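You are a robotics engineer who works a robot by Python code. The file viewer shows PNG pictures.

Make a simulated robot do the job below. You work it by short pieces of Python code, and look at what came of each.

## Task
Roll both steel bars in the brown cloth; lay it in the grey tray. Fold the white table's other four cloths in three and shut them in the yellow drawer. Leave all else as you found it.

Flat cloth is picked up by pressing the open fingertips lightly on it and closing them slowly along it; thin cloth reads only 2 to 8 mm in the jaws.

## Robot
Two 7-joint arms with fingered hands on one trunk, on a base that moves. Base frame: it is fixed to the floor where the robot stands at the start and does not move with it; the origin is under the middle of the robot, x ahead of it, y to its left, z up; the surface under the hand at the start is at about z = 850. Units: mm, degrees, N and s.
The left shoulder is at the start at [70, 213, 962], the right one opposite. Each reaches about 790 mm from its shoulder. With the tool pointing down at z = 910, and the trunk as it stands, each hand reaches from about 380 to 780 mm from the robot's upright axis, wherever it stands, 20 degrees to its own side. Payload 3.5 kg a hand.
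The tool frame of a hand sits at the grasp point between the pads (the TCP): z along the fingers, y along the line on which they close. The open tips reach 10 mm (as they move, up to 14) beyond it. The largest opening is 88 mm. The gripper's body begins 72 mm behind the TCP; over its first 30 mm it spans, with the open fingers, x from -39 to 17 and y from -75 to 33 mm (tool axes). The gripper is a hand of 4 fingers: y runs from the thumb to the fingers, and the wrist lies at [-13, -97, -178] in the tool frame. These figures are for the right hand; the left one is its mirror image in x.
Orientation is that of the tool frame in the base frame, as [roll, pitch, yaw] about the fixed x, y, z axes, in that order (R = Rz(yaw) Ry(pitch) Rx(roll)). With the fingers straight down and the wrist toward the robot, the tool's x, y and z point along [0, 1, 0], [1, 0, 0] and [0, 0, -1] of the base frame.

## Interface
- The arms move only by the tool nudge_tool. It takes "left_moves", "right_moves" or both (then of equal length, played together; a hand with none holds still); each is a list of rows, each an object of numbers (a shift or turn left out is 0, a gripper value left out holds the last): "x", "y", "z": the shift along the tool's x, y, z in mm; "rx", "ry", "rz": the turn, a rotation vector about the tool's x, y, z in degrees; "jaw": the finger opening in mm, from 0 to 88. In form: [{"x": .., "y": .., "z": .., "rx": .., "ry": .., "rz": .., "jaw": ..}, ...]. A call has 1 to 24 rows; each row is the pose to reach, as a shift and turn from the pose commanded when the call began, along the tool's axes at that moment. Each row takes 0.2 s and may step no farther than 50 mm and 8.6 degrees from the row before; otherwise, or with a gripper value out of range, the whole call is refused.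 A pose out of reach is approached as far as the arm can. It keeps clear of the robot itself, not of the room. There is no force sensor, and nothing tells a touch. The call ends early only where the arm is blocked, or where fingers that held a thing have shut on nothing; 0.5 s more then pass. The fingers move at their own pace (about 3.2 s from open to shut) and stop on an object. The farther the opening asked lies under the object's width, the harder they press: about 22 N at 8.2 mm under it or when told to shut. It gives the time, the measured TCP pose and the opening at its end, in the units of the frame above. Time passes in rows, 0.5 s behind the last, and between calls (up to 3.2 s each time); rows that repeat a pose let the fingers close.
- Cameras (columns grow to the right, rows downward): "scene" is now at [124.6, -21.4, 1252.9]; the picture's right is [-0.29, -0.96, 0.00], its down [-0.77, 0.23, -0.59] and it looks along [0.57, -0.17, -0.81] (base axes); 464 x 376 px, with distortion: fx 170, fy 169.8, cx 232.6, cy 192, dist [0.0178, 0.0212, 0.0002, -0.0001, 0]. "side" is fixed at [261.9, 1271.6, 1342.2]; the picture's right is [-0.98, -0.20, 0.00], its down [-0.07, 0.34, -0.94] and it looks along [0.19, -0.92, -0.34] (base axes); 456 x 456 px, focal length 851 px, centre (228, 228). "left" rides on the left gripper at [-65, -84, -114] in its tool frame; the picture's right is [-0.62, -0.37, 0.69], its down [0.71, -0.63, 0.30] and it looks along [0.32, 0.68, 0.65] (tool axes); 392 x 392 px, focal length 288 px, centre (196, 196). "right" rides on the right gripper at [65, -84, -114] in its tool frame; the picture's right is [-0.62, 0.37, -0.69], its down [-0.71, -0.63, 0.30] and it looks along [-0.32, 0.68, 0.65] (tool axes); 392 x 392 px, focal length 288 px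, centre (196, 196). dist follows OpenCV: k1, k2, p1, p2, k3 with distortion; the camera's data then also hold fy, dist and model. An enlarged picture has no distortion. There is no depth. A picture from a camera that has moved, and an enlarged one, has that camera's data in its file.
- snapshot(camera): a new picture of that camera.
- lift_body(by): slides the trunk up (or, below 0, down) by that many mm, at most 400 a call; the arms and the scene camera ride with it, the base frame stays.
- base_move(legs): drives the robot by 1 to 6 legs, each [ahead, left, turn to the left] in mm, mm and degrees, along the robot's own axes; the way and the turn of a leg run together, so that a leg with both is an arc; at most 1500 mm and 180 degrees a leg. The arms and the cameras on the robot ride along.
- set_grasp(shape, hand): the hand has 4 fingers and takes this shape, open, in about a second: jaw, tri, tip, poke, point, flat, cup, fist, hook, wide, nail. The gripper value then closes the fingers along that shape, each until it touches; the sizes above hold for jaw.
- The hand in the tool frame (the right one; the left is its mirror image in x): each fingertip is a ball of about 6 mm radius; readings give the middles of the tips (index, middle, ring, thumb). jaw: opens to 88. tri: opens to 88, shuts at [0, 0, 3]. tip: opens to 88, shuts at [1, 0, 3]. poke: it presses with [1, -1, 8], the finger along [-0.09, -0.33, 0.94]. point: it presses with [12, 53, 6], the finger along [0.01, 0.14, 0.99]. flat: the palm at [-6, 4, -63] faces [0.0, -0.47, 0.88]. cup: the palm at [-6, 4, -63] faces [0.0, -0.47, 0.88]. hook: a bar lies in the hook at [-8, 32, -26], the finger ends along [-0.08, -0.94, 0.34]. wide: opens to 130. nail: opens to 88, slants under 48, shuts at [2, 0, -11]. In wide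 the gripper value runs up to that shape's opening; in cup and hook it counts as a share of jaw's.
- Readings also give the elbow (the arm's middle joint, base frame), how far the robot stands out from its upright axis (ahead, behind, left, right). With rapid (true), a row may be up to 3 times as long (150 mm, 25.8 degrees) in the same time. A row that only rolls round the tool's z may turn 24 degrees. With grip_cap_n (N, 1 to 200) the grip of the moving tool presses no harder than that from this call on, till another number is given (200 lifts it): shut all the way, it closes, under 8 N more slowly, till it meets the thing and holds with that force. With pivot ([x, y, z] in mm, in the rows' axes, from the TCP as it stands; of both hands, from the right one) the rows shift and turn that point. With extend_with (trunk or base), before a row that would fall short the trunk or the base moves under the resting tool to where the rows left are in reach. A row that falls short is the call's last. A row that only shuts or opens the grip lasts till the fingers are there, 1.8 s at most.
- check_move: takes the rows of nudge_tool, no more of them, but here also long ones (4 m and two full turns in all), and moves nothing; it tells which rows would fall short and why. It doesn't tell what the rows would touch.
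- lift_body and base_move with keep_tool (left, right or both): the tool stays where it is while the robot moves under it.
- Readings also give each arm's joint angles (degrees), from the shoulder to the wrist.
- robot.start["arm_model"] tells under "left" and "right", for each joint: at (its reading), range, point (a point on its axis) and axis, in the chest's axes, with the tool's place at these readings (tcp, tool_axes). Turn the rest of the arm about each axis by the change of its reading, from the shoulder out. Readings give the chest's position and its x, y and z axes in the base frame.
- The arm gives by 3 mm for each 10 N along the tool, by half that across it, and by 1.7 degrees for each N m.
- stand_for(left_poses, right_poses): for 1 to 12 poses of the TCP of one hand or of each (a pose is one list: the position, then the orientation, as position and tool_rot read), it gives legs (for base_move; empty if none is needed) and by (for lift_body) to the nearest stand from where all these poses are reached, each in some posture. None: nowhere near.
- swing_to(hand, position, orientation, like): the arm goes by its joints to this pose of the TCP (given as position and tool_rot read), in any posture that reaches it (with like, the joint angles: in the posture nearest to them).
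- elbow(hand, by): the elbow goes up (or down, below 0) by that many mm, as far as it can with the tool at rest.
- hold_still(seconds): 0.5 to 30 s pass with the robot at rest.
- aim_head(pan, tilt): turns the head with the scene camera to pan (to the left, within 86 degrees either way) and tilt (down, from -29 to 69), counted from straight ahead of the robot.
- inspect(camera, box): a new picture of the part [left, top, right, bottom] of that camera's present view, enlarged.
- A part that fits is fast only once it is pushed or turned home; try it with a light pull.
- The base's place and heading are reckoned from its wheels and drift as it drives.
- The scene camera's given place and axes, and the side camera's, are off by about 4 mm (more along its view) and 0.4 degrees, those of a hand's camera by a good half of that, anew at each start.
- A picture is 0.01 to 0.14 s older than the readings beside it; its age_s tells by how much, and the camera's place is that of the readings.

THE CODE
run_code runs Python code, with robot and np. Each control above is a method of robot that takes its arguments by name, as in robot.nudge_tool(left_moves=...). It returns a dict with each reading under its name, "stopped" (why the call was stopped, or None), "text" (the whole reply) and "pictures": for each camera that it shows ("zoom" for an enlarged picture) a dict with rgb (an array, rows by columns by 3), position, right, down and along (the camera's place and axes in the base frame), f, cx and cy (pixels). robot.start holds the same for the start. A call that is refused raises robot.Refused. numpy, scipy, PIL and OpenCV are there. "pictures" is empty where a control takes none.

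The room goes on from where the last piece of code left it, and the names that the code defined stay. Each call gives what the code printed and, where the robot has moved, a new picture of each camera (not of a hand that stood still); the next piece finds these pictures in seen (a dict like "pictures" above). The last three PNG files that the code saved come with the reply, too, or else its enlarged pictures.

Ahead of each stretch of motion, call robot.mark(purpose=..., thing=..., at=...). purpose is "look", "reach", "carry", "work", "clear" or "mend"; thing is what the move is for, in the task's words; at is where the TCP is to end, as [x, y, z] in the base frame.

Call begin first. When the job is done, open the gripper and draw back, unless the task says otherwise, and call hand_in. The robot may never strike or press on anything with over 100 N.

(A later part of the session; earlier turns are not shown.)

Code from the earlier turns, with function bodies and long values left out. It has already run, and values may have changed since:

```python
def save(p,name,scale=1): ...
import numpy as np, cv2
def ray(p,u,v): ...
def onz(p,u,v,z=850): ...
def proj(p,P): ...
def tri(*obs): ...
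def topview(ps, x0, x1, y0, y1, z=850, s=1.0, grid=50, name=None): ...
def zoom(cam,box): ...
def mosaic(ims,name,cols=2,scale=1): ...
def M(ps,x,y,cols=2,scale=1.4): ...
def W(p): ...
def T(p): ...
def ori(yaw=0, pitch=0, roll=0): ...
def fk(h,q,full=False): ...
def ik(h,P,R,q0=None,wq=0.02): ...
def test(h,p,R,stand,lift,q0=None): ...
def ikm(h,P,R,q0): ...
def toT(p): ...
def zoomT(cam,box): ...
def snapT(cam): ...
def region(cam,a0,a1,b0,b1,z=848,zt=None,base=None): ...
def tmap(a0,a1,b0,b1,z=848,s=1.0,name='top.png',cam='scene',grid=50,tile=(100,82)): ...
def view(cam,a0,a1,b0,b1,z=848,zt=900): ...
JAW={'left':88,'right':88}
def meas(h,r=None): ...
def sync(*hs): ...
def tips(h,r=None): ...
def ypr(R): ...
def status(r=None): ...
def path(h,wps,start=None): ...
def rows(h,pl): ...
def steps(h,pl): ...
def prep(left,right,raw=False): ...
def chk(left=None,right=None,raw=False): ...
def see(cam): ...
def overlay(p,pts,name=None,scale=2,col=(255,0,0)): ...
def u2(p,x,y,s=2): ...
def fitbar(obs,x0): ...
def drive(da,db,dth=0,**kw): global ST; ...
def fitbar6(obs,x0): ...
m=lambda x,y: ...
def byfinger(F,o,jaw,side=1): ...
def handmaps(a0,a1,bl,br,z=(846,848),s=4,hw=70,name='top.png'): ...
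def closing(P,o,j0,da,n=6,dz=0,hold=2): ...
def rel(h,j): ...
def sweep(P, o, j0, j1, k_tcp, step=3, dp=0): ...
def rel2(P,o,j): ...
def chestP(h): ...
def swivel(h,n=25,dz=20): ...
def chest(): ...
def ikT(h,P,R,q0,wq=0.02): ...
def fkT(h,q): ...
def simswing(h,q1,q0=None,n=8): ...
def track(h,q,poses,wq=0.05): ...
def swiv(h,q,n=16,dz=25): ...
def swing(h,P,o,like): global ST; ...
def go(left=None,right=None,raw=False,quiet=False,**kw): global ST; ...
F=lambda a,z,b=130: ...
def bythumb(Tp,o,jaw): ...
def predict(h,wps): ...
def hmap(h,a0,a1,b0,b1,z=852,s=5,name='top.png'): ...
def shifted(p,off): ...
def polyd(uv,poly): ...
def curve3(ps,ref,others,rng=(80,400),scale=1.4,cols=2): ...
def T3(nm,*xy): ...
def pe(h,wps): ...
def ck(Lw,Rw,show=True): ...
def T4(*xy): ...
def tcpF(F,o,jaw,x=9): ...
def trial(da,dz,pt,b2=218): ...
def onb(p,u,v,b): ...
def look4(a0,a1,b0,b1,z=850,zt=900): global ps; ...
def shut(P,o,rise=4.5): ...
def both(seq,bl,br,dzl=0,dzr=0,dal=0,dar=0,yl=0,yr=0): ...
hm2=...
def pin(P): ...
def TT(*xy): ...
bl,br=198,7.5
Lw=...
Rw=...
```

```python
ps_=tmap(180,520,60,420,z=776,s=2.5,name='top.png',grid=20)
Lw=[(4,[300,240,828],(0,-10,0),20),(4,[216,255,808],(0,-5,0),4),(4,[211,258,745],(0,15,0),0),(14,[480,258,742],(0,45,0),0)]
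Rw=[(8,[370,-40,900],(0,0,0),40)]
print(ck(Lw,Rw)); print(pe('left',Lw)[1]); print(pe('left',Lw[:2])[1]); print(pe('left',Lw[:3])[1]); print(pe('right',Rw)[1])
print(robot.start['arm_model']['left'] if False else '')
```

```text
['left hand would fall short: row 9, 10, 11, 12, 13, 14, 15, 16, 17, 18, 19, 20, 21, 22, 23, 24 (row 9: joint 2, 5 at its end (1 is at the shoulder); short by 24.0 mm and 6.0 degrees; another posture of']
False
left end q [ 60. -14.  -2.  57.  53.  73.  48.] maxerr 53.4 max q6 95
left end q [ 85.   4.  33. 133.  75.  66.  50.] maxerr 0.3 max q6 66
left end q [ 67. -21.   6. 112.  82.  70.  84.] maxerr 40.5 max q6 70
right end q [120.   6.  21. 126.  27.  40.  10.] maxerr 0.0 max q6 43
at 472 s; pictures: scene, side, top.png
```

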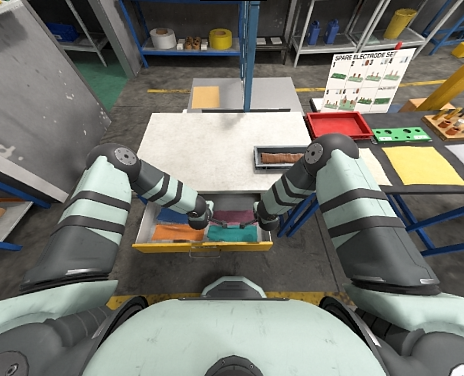

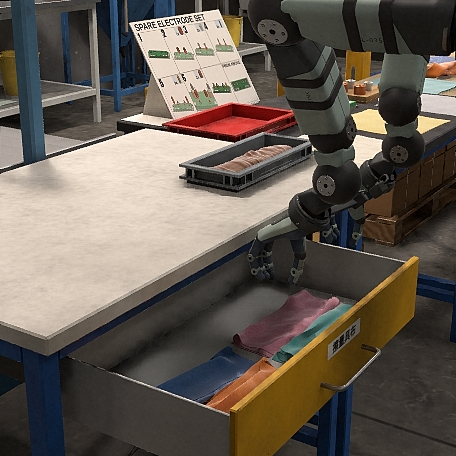

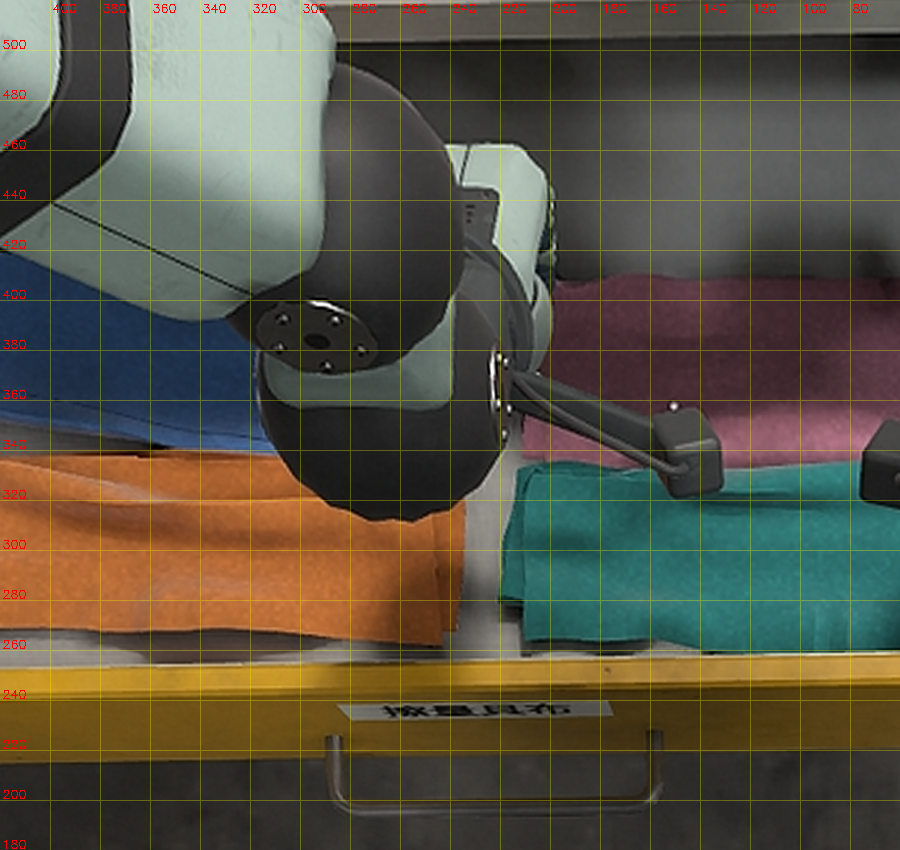

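```python
def scan(dz,p0,p1,z=742,b=258,a0=211,a1=480):
    Lw=[(6,[378,215,811+dz],(0,0,0),30),(4,[300,240,828+dz],(0,-10,0),20),(4,[a0+5,b,808+dz],(0,min(p0,0)-8,0),4),(4,[a0,b,z+dz],(0,p0,0),0),(14,[a1,b,z+dz],(0,p1,0),0)]
    return Lw
for dz in (0,100,200,300):
    for p0,p1 in ((-5,25),(5,30),(15,35)):
        Lw=scan(dz,p0,p1)
        print(dz,p0,p1,pe('left',Lw[:4])[1],'|',pe('left',Lw)[1])
```

```text
0 -5 25 left end q [ 79.   6.  23. 121.  39.  70.  17.] maxerr 0.0 max q6 70 | left end q [79. -9.  2. 78. 18. 60. 16.] maxerr 0.1 max q6 80
0 5 30 left end q [ 63.  17.  40. 117.  72.  89.  29.] maxerr 0.4 max q6 89 | left end q [ 74. -15.  -4.  74.  32.  62.  35.] maxerr 0.3 max q6 95
0 15 35 left end q [ 67. -21.   6. 111.  82.  70.  84.] maxerr 39.7 max q6 70 | left end q [ 67. -21. -13.  68.  48.  60.  55.] maxerr 45.8 max q6 70
100 -5 25 left end q [ 91.  -9.  27. 141.  82.  62.  74.] maxerr 25.1 max q6 62 | left end q [ 98. -21.  -4.  99.  28.  58.  40.] maxerr 22.9 max q6 66
100 5 30 left end q [ 90. -21.  18. 139.  82.  63.  87.] maxerr 34.6 max q6 63 | left end q [ 93. -21.  -2.  97.  41.  63.  49.] maxerr 36.0 max q6 68
100 15 35 left end q [ 90. -21.  17. 136.  82.  65.  86.] maxerr 56.9 max q6 65 | left end q [ 88. -21.  -1.  93.  57.  66.  61.] maxerr 63.1 max q6 69
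200 -5 25 left end q [101.  21.  61. 142.  82.  30.  31.] maxerr 61.4 max q6 43 | left end q [119.  -8.   9. 115.  22.  57.  20.] maxerr 61.4 max q6 63
200 5 30 left end q [107. -21.  40. 142.  82.  36.  78.] maxerr 78.2 max q6 43 | left end q [115. -21.   3. 114.  34.  61.  45.] maxerr 73.4 max q6 65
200 15 35 left end q [107. -21.  35. 142.  82.  42.  80.] maxerr 86.7 max q6 43 | left end q [109. -21.   5. 112.  55.  66.  61.] maxerr 85.7 max q6 67
300 -5 25 left end q [122.  30.  77. 142.  82.  -5.  20.] maxerr 75.6 max q6 41 | left end q [114.  37.  57. 122.  50.  54. -16.] maxerr 81.1 max q6 54
300 5 30 left end q [126.  17.  73. 142.  82.  -1.  31.] maxerr 97.9 max q6 41 | left end q [125.  25.  37. 124.  39.  59.  -5.] maxerr 100.6 max q6 60
300 15 35 left end q [134. -17.  67. 142.  82.  -1.  65.] maxerr 115.1 max q6 41 | left end q [133. -15.  10. 125.  33.  60.  37.] maxerr 115.7 max q6 62
at 472 s; pictures: none, as the robot has not moved
```

```python
print([j['range'] for j in robot.start['arm_model']['left']['joints']] if 'joints' in robot.start['arm_model']['left'] else robot.start['arm_model']['left'].keys())
for b in (240,270,300):
  for p0,p1,p2 in ((-8,10,30),(-2,15,32)):
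    Lw=[(4,[300,(b+209)/2,828],(0,-12,0),20),(4,[200,b,808],(0,-16,0),4),(4,[192,b,740],(0,p0,0),0),(7,[340,b,738],(0,p1,0),0),(7,[478,b,738],(0,p2,0),0)]
    print(b,p0,p1,p2,ck(Lw,Rw)); print('    ',pe('left',Lw[:3])[1],'|',pe('left',Lw)[1])
```

```text
dict_keys(['at', 'range', 'point', 'axis', 'slides', 'tcp', 'tool_axes'])
    ['every row is in reach']
240 -8 10 30 True
     left end q [ 77.   3.  27. 120.  53.  67.  29.] maxerr 0.1 max q6 67 | left end q [ 75. -10.   5.  74.  25.  65.  19.] maxerr 0.1 max q6 71
    ['every row is in reach']
240 -2 15 32 True
     left end q [ 64.  10.  40. 117.  82.  79.  42.] maxerr 0.4 max q6 79 | left end q [ 73. -13.   3.  72.  32.  65.  27.] maxerr 0.2 max q6 84
    ['every row is in reach']
270 -8 10 30 True
     left end q [ 80.   8.  19. 123.  29.  70.   8.] maxerr 0.1 max q6 70 | left end q [76. -4.  4. 76. 11. 67.  7.] maxerr 0.1 max q6 73
    ['every row is in reach']
270 -2 15 32 True
     left end q [ 74.  11.  24. 122.  42.  79.  16.] maxerr 0.0 max q6 79 | left end q [74. -7.  2. 75. 20. 68. 17.] maxerr 0.0 max q6 82
    ['every row is in reach']
300 -8 10 30 True
     left end q [ 82.  12.   6. 124.  -6.  69. -19.] maxerr 0.2 max q6 69 | left end q [ 76.   5.   5.  77. -10.  67. -15.] maxerr 0.2 max q6 73
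    ['every row is in reach']
300 -2 15 32 True
     left end q [ 79.   2.   3. 123.   1.  79.  -2.] maxerr 0.3 max q6 79 | left end q [75.  1.  2. 76. -2. 70. -3.] maxerr 0.2 max q6 81
at 472 s; pictures: scene, side
```

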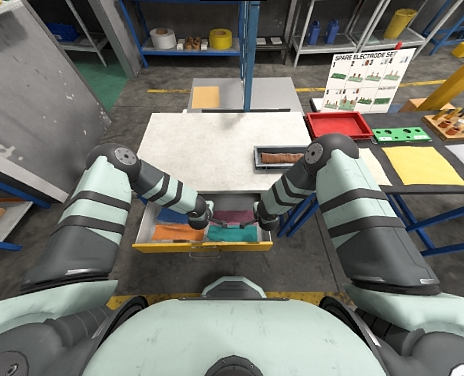

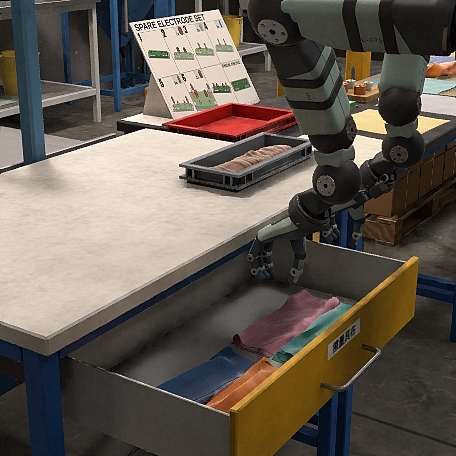

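```python
bp=262
Lw=[(4,[300,238,828],(0,-12,0),14),(4,[198,bp,810],(0,-16,0),0),(4,[190,bp,740],(0,-5,0),0)]
Rw=[(12,[370,-90,930],(0,0,0),50)]
if ck(Lw,Rw):
    print(pe('left',Lw)[1]); print(pe('right',Rw)[1])
    robot.mark(purpose='reach',thing='yellow drawer',at=W([190,bp,740]).tolist())
    go(Lw,Rw,grip_cap_n=14)
    ps_=tmap(230,620,-120,540,z=672,s=1.6,name='top.png')
    look4(150,330,160,340,z=660,zt=850)
```

```text
['every row is in reach']
left end q [ 75.   8.  25. 122.  47.  74.  22.] maxerr 0.1 max q6 74
right end q [128.  15.  13. 130.  17.  38.  -4.] maxerr 0.0 max q6 43
t 475.2 stopped: None | base [-68.2 103.9] -21.0 chest z 1233.9
  left [189.4 263.3 740.3] ypr [-0.3 -4.8 -0.2] meas-cmd [-0.6  1.3  0.3] w 0.0 q [75, 8, 25, 122, 48, 75, 23]
     tips [[-4.3, 3.1, 3.4], [8.3, 0.7, 2.5], [23.8, 3.0, 0.5], [-0.4, -3.7, 2.0]] tipz [736.7 737.7 739.5 738.6]
  right [369.1 -87.7 931.6] ypr [ 0.1  0.1 -0.1] meas-cmd [-0.9  2.3  1.6] w 48.5 q [129, 15, 13, 131, 18, 38, -3]
     tips [[5.0, 30.8, 4.2], [-9.7, 31.4, 3.3], [-23.4, 31.1, 0.3], [0.0, -31.8, 2.5]] tipz [927.4 928.4 931.4 929. ]
at 475 s; pictures: scene, right, left, side, top.png, m.png
```

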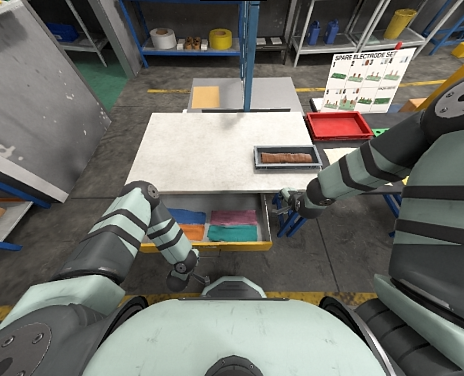

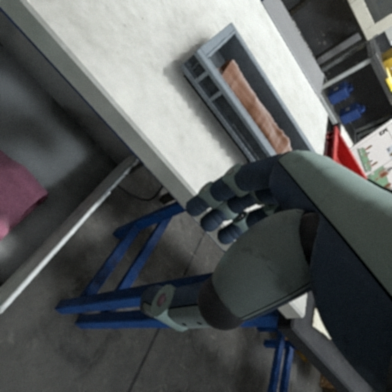

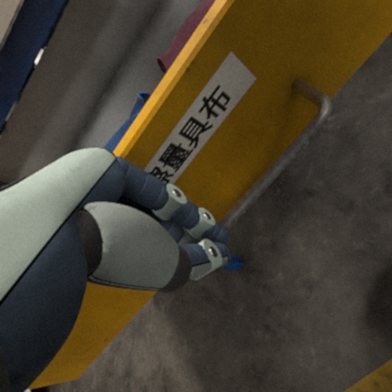

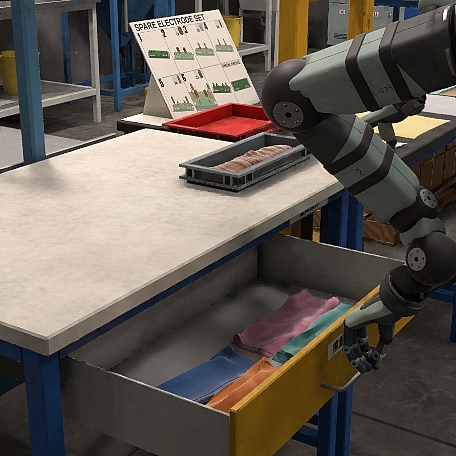

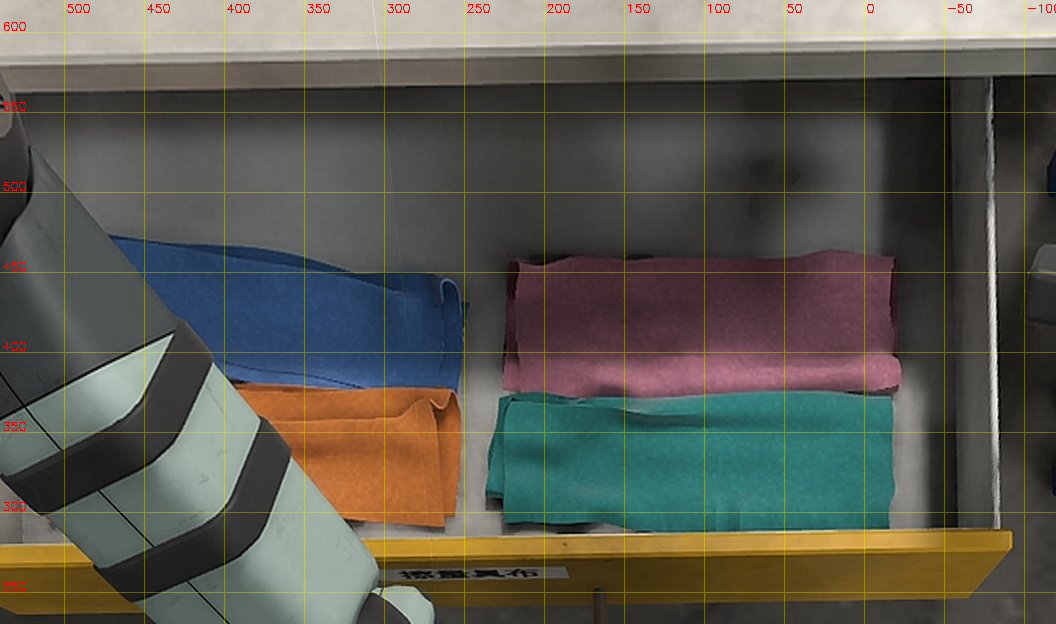

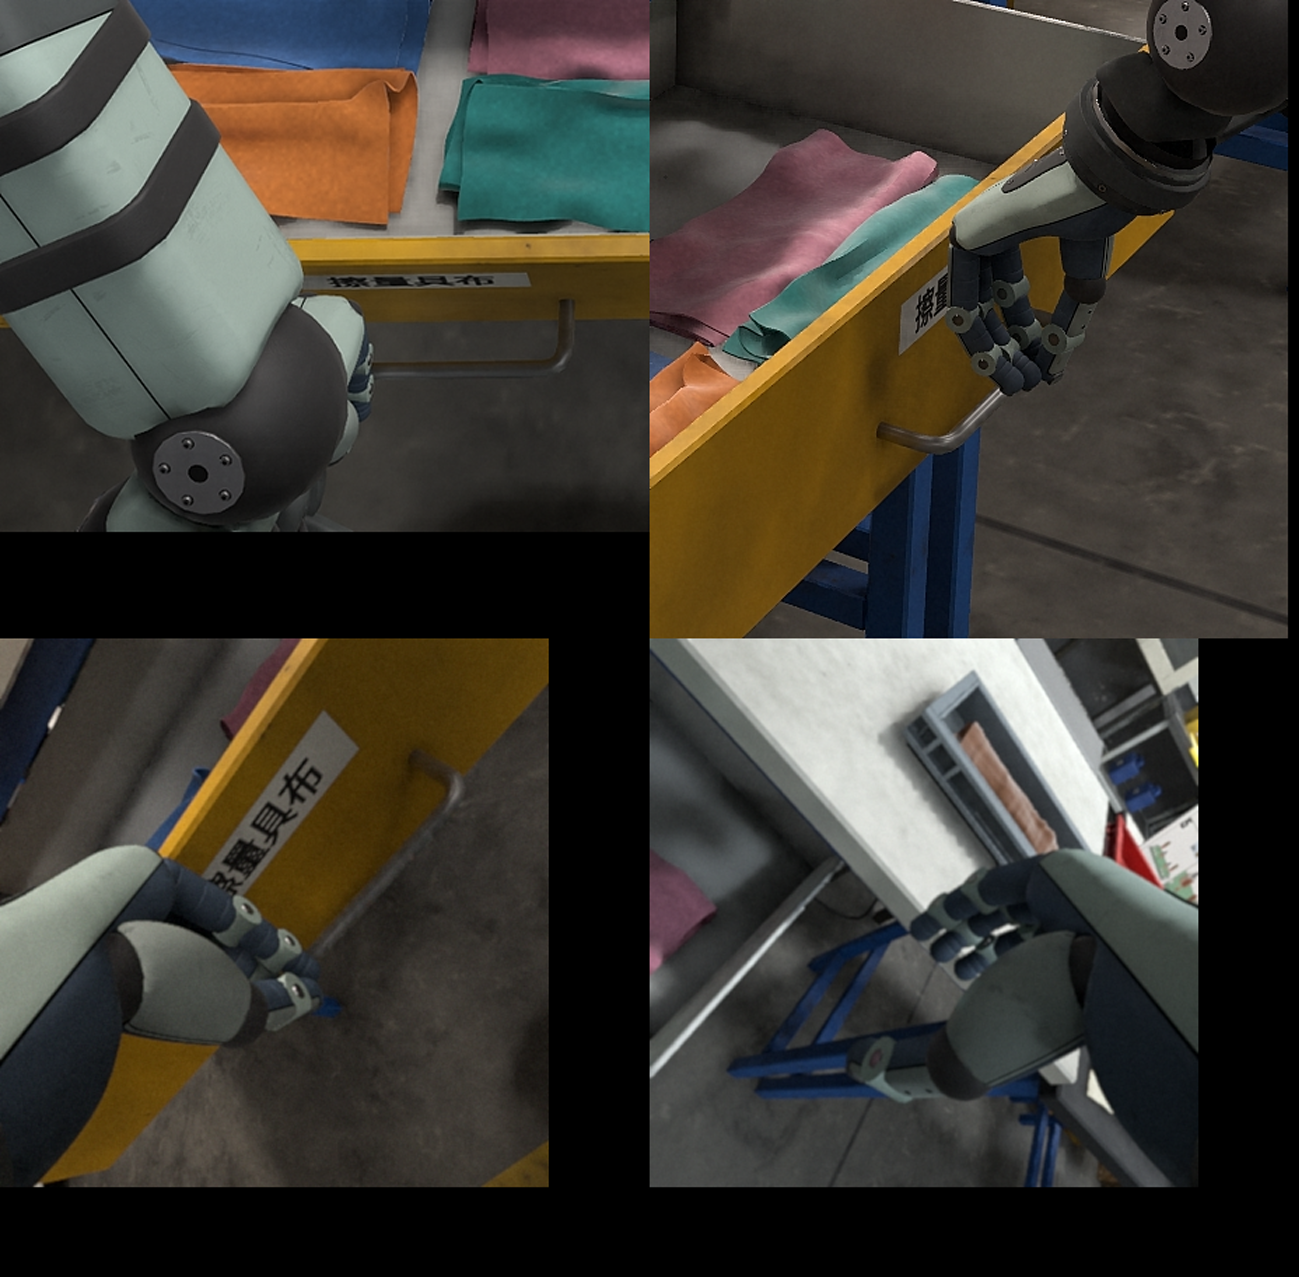

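```python
Lw=[(2,[208,bp,739],(0,-3,0),0),(7,[340,bp,738],(0,13,0),0),(7,[462,bp,738],(0,30,0),0)]
if ck(Lw,None):
    print(pe('left',Lw)[1])
    robot.mark(purpose='work',thing='yellow drawer',at=W([482,bp,738]).tolist())
    go(Lw,None)
    ps=[view('scene',420,560,100,560,650,850),view('side',440,560,220,600,650,860),snapT('left'),view('side',470,540,480,580,650,800)]
    mosaic([p['rgb'] for p in ps],'m.png',2,1.4)
```

```text
['every row is in reach']
left end q [76. -9.  3. 78. 25. 68. 22.] maxerr 0.0 max q6 74
t 478.7 stopped: None | base [-68.3 103.9] -21.0 chest z 1233.8
  left [456.  262.7 736.3] ypr [ 0.4 29.8 -0.6] meas-cmd [-6.   0.7 -1.7] w 0.0 q [75, -9, 3, 80, 27, 70, 24]
     tips [[-4.3, 3.1, 3.4], [9.5, -2.5, 0.6], [23.8, 3.0, 0.5], [-0.3, -5.3, 2.0]] tipz [734.9 734.5 737.1 731.9]
  right [369.  -87.7 931.7] ypr [-0.1  0.1 -0. ] meas-cmd [-1.   2.3  1.7] w 48.5 q [129, 15, 13, 131, 18, 38, -3]
     tips [[5.0, 30.8, 4.2], [-9.7, 31.4, 3.3], [-23.4, 31.1, 0.3], [0.0, -31.8, 2.5]] tipz [927.6 928.5 931.5 929.1]
at 479 s; pictures: scene, left, side, m.png
```

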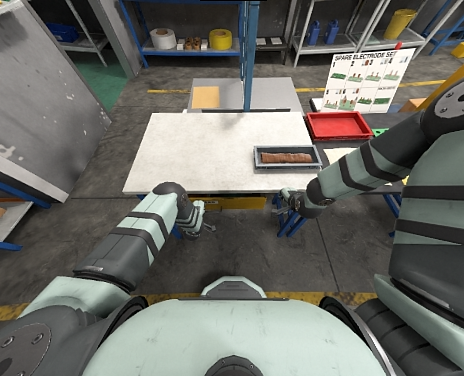

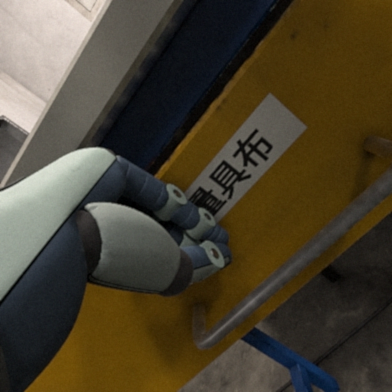

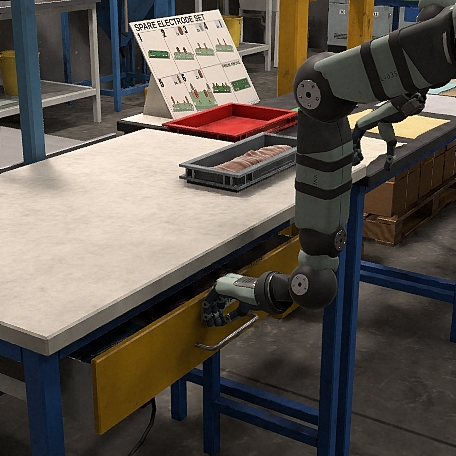

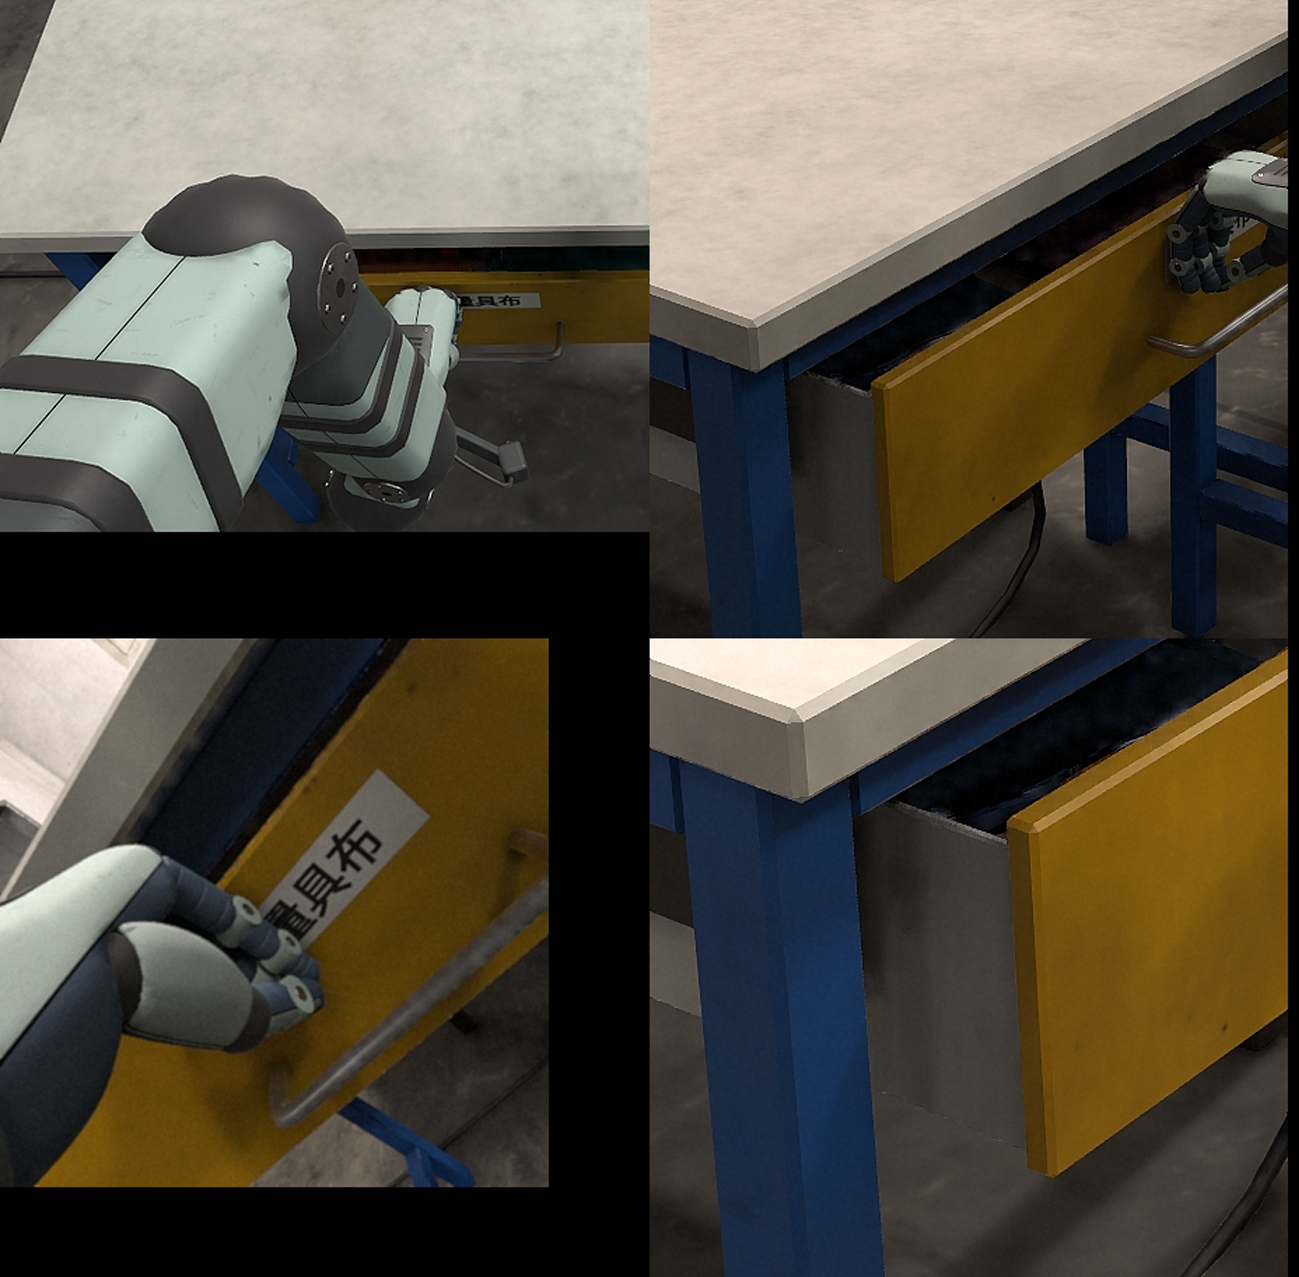

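```python
p0=robot.start['pictures']['side']; p1=snapT('side')
def crop(im): return cv2.resize(im[330:456,20:146],None,fx=5,fy=5,interpolation=cv2.INTER_CUBIC)
mosaic([np.clip(crop(p0['rgb']).astype(float)*1.5,0,255).astype(np.uint8),np.clip(crop(p1['rgb']).astype(float)*1.5,0,255).astype(np.uint8)],'m.png',2,1)
def ymask(im):
    im=im.astype(int); return (im[...,0]>50)&(im[...,0]>im[...,2]*2.2)&(im[...,1]>im[...,2]*1.5)
for nm,im in (('start',p0['rgb']),('now',p1['rgb'])):
    m=ymask(im)
    print(nm,[(v,int(np.argmax(m[v,20:200]))+20) for v in (365,375,385,395,405,415)])
```

```text
start [(365, 81), (375, 82), (385, 83), (395, 81), (405, 81), (415, 82)]
now [(365, 92), (375, 92), (385, 93), (395, 95), (405, 95), (415, 96)]
at 479 s; pictures: m.png
```

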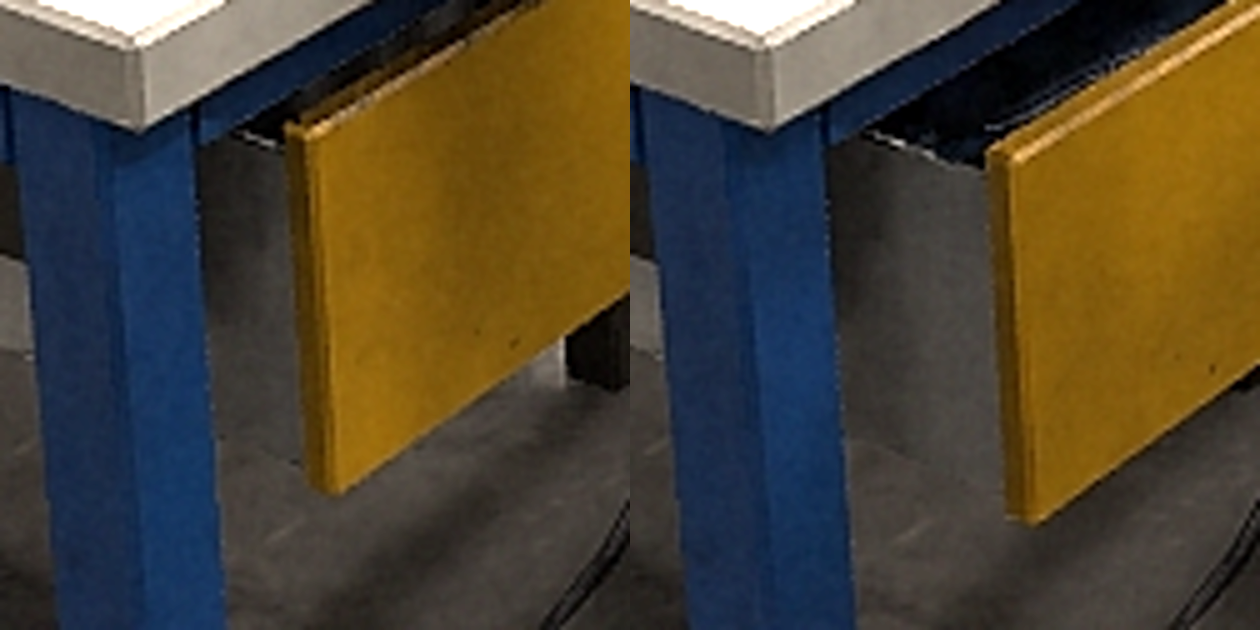

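```python
A=onz(p1,87.0,428.6,656); B=onz(p1,100.2,434.4,656); print(A,B,A-B)
A=onb(p1,87.0,428.6,A[1]); B=onb(p1,100.2,434.4,A[1]); print(A,B,A-B)
print(onb(p1,20+285/5,330+125/5,A[1])-onb(p1,20+(986-630)/5,330+152/5,A[1]))
```

```text
[518.36919545 517.74208556 656.        ] [492.92471237 518.37896175 656.        ] [25.44448309 -0.6368762   0.        ]
[518.36919545 517.74208556 656.        ] [493.52463816 517.74208556 655.42537019] [24.84455729  0.          0.57462981]
[26.15777272  0.          0.5230507 ]
at 479 s; pictures: none, as the robot has not moved
```

```python
go([(4,[490,bp,738],(0,30,0),0)],None)
p1=snapT('side')
mosaic([np.clip(crop(p0['rgb']).astype(float)*1.5,0,255).astype(np.uint8),np.clip(crop(p1['rgb']).astype(float)*1.5,0,255).astype(np.uint8)],'m.png',2,1)
```

```text
t 479.8 stopped: None | base [-68.3 103.9] -21.0 chest z 1233.8
  left [482.3 262.9 736.8] ypr [ 0.5 29.9 -0.5] meas-cmd [-7.7  0.9 -1.2] w 0.0 q [75, -10, 0, 74, 23, 64, 23]
     tips [[-4.3, 3.1, 3.4], [8.6, -3.6, 0.4], [23.8, 3.0, 0.5], [-0.3, -5.3, 2.0]] tipz [735.4 734.6 737.7 732.4]
  right [367.9 -88.  931.5] ypr [-0.1  0.2  0. ] meas-cmd [-2.1  2.   1.5] w 48.5 q [129, 15, 13, 131, 18, 38, -3]
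     tips [[5.0, 30.8, 4.2], [-9.7, 31.4, 3.3], [-23.4, 31.1, 0.3], [0.0, -31.8, 2.5]] tipz [927.4 928.3 931.3 928.9]
at 480 s; pictures: scene, left, side, m.png
```

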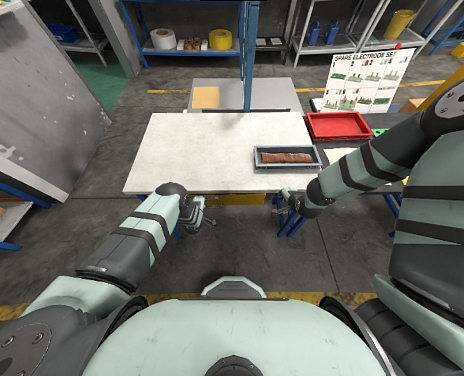

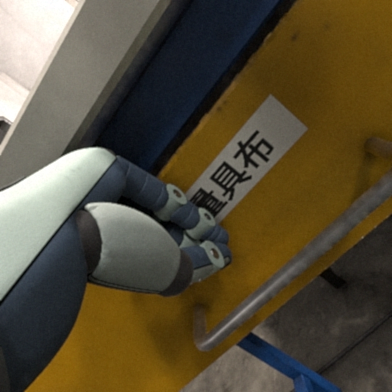

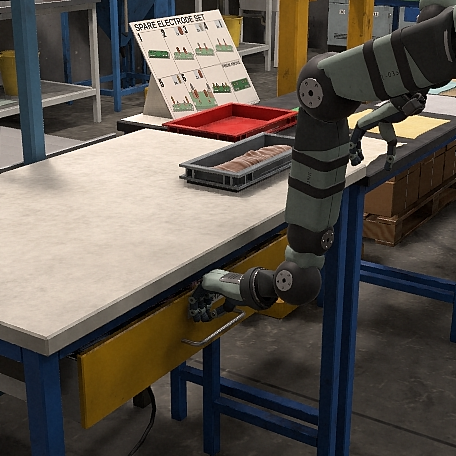

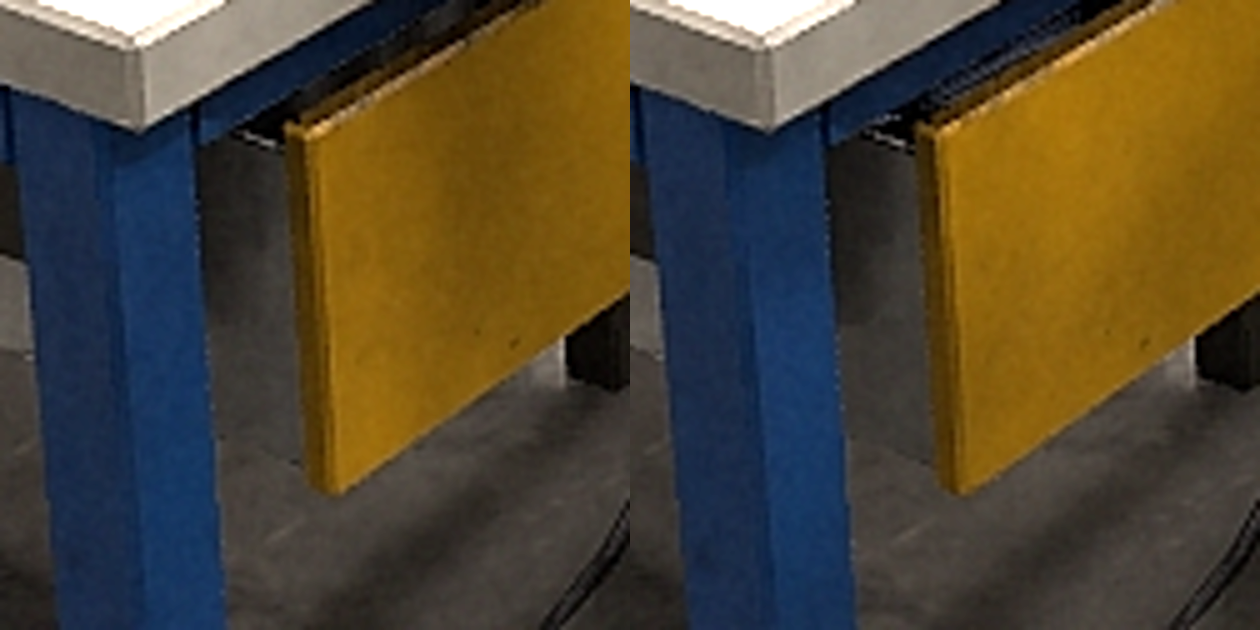

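```python
Lw=[(4,[410,bp,756],(0,20,0),0),(9,[360,300,925],(0,0,0),50)]
if ck(Lw,None):
    print(pe('left',Lw)[1])
    robot.mark(purpose='clear',thing='yellow drawer',at=W([360,300,925]).tolist())
    go(Lw,None)
    p1=snapT('side')
    mosaic([np.clip(crop(p0['rgb']).astype(float)*1.5,0,255).astype(np.uint8),np.clip(crop(p1['rgb']).astype(float)*1.5,0,255).astype(np.uint8)],'c.png',2,1)
    mosaic([p0['rgb'],p1['rgb']],'s.png',2,1.6)
    ps=[view('scene',570,770,-330,30,850,890),view('side',570,770,-330,30,850,890),view('scene',480,1100,-350,620,850,860),zoomT('right',[130,0,330,200])]
    mosaic([p['rgb'] for p in ps],'m.png',2,1.4)
```

```text
['every row is in reach']
left end q [129.  -6.  -2. 131.  -3.  39.   3.] maxerr 0.1 max q6 67
t 483.0 stopped: None | base [-68.2 103.9] -21.0 chest z 1233.4
  left [358.9 301.1 925.6] ypr [0.  0.1 0.1] meas-cmd [-1.1  1.1  0.6] w 49.8 q [130, -4, -1, 132, -2, 40, 3]
     tips [[-5.2, 30.2, 3.7], [9.3, 31.0, 4.9], [22.8, 30.5, -0.6], [0.6, -31.8, 2.0]] tipz [921.9 920.8 926.3 923.5]
  right [369.2 -88.4 931.1] ypr [-0.1  0.1 -0. ] meas-cmd [-0.8  1.6  1.1] w 48.5 q [129, 15, 13, 131, 18, 38, -3]
     tips [[5.0, 30.8, 4.2], [-9.7, 31.4, 3.3], [-23.4, 31.1, 0.3], [0.0, -31.8, 2.5]] tipz [927.  927.9 930.9 928.5]
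at 483 s; pictures: scene, left, side, c.png, s.png, m.png
```

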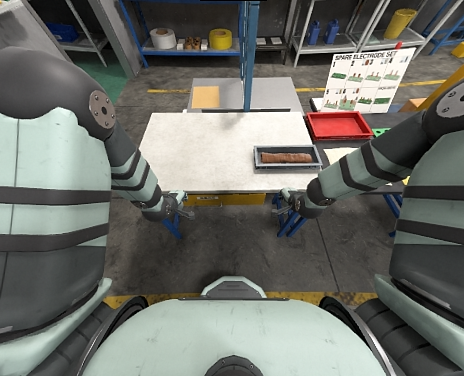

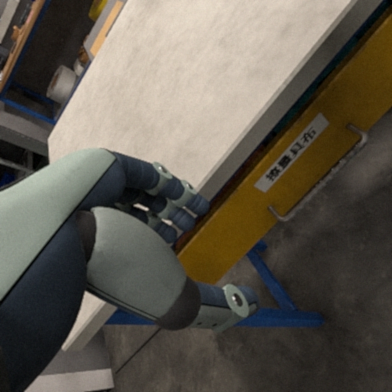

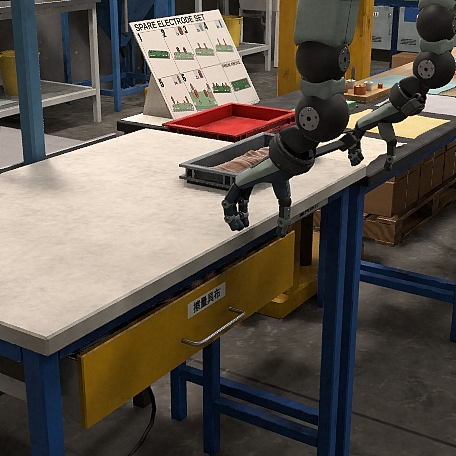

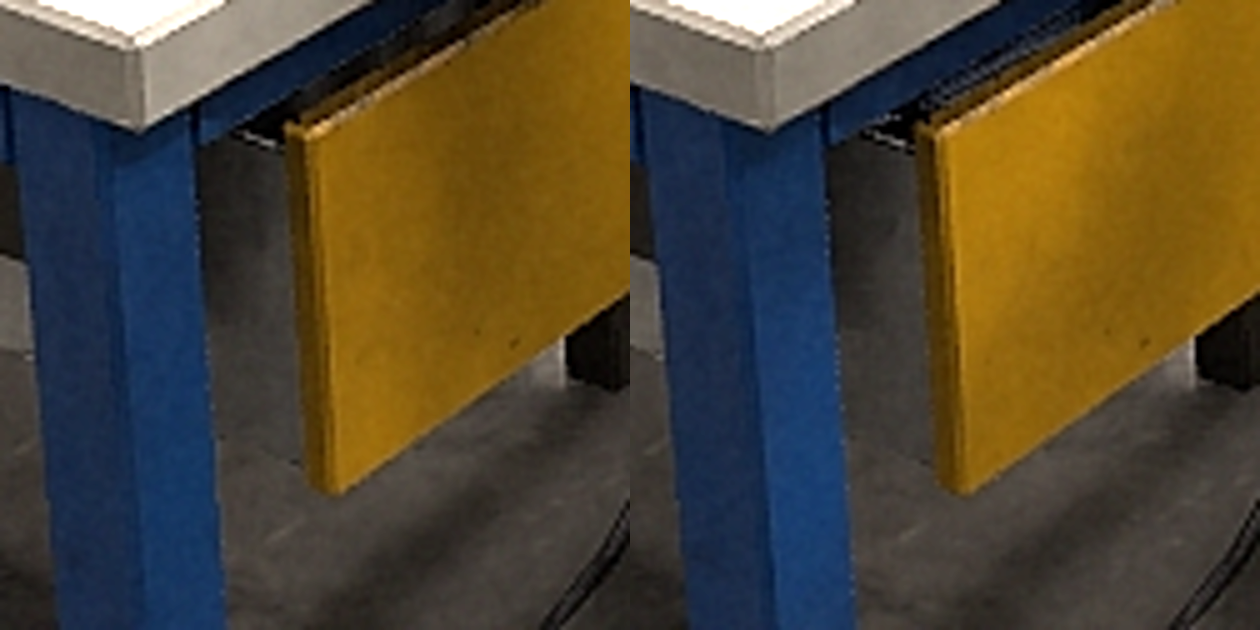

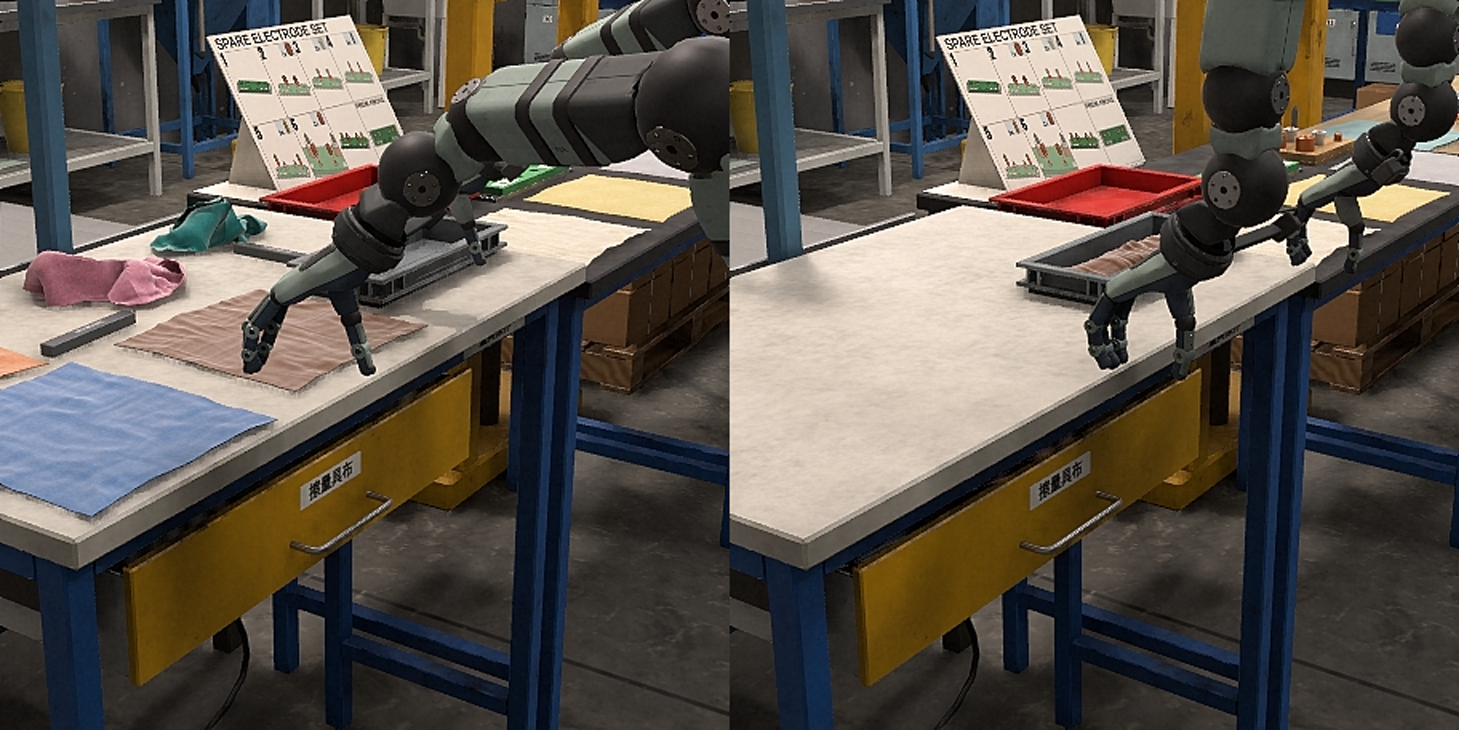

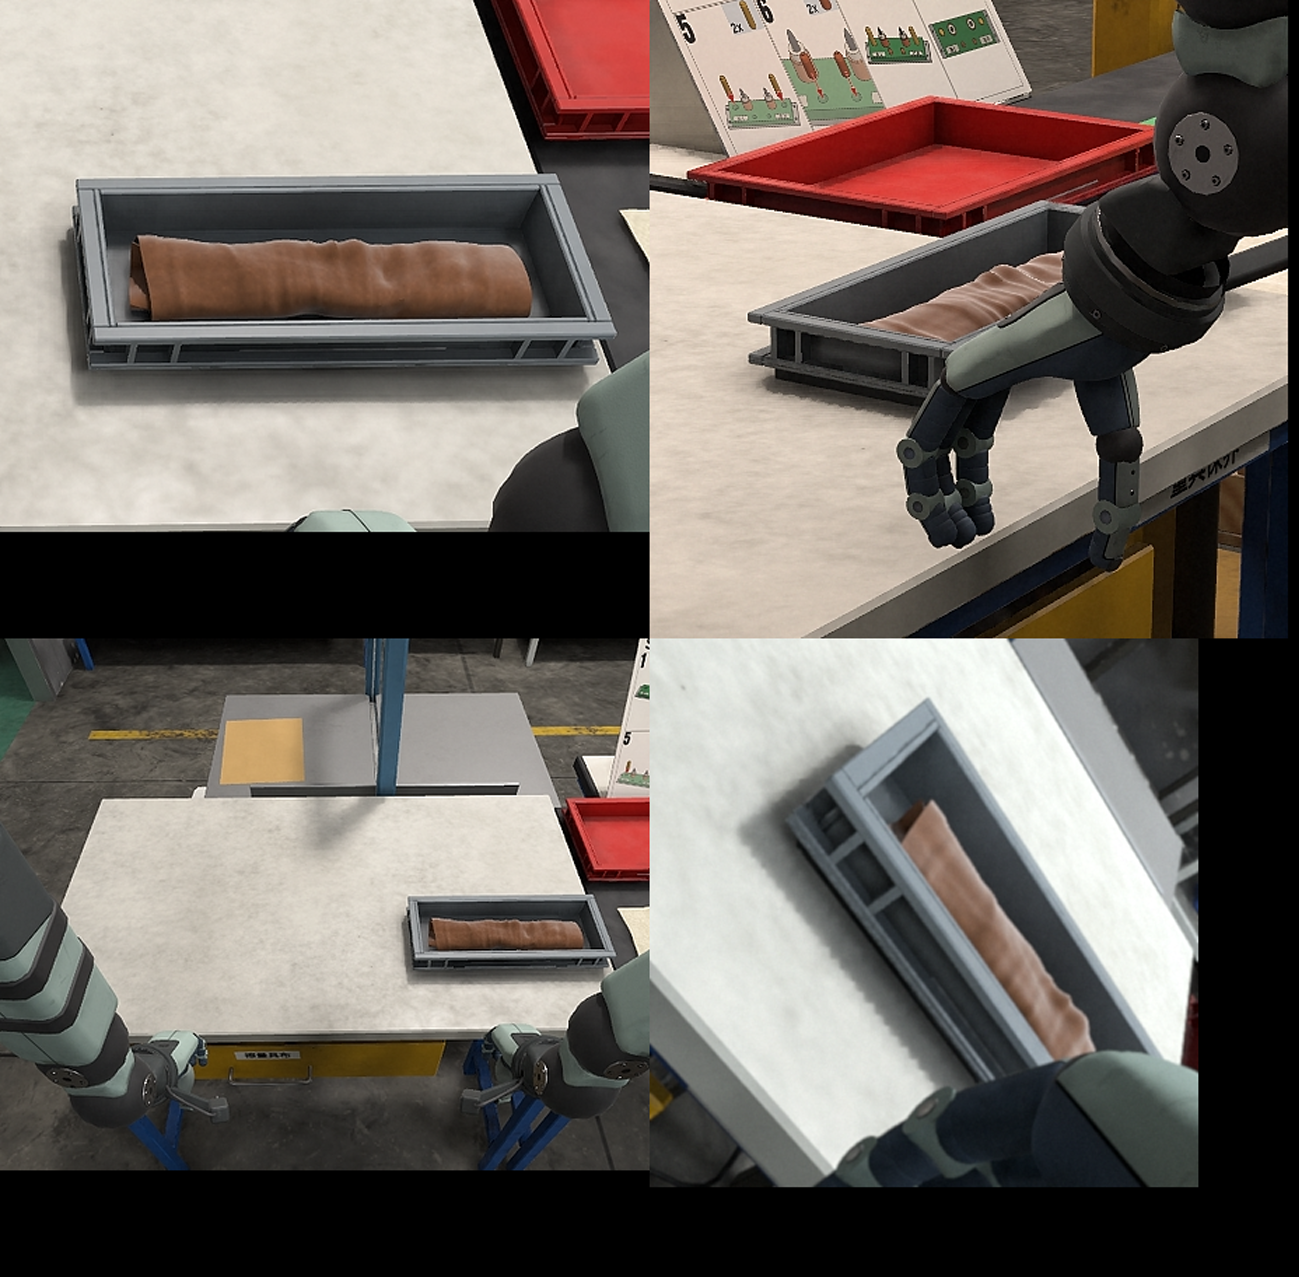

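Request:
hand_in()

```text
Handed in.
```

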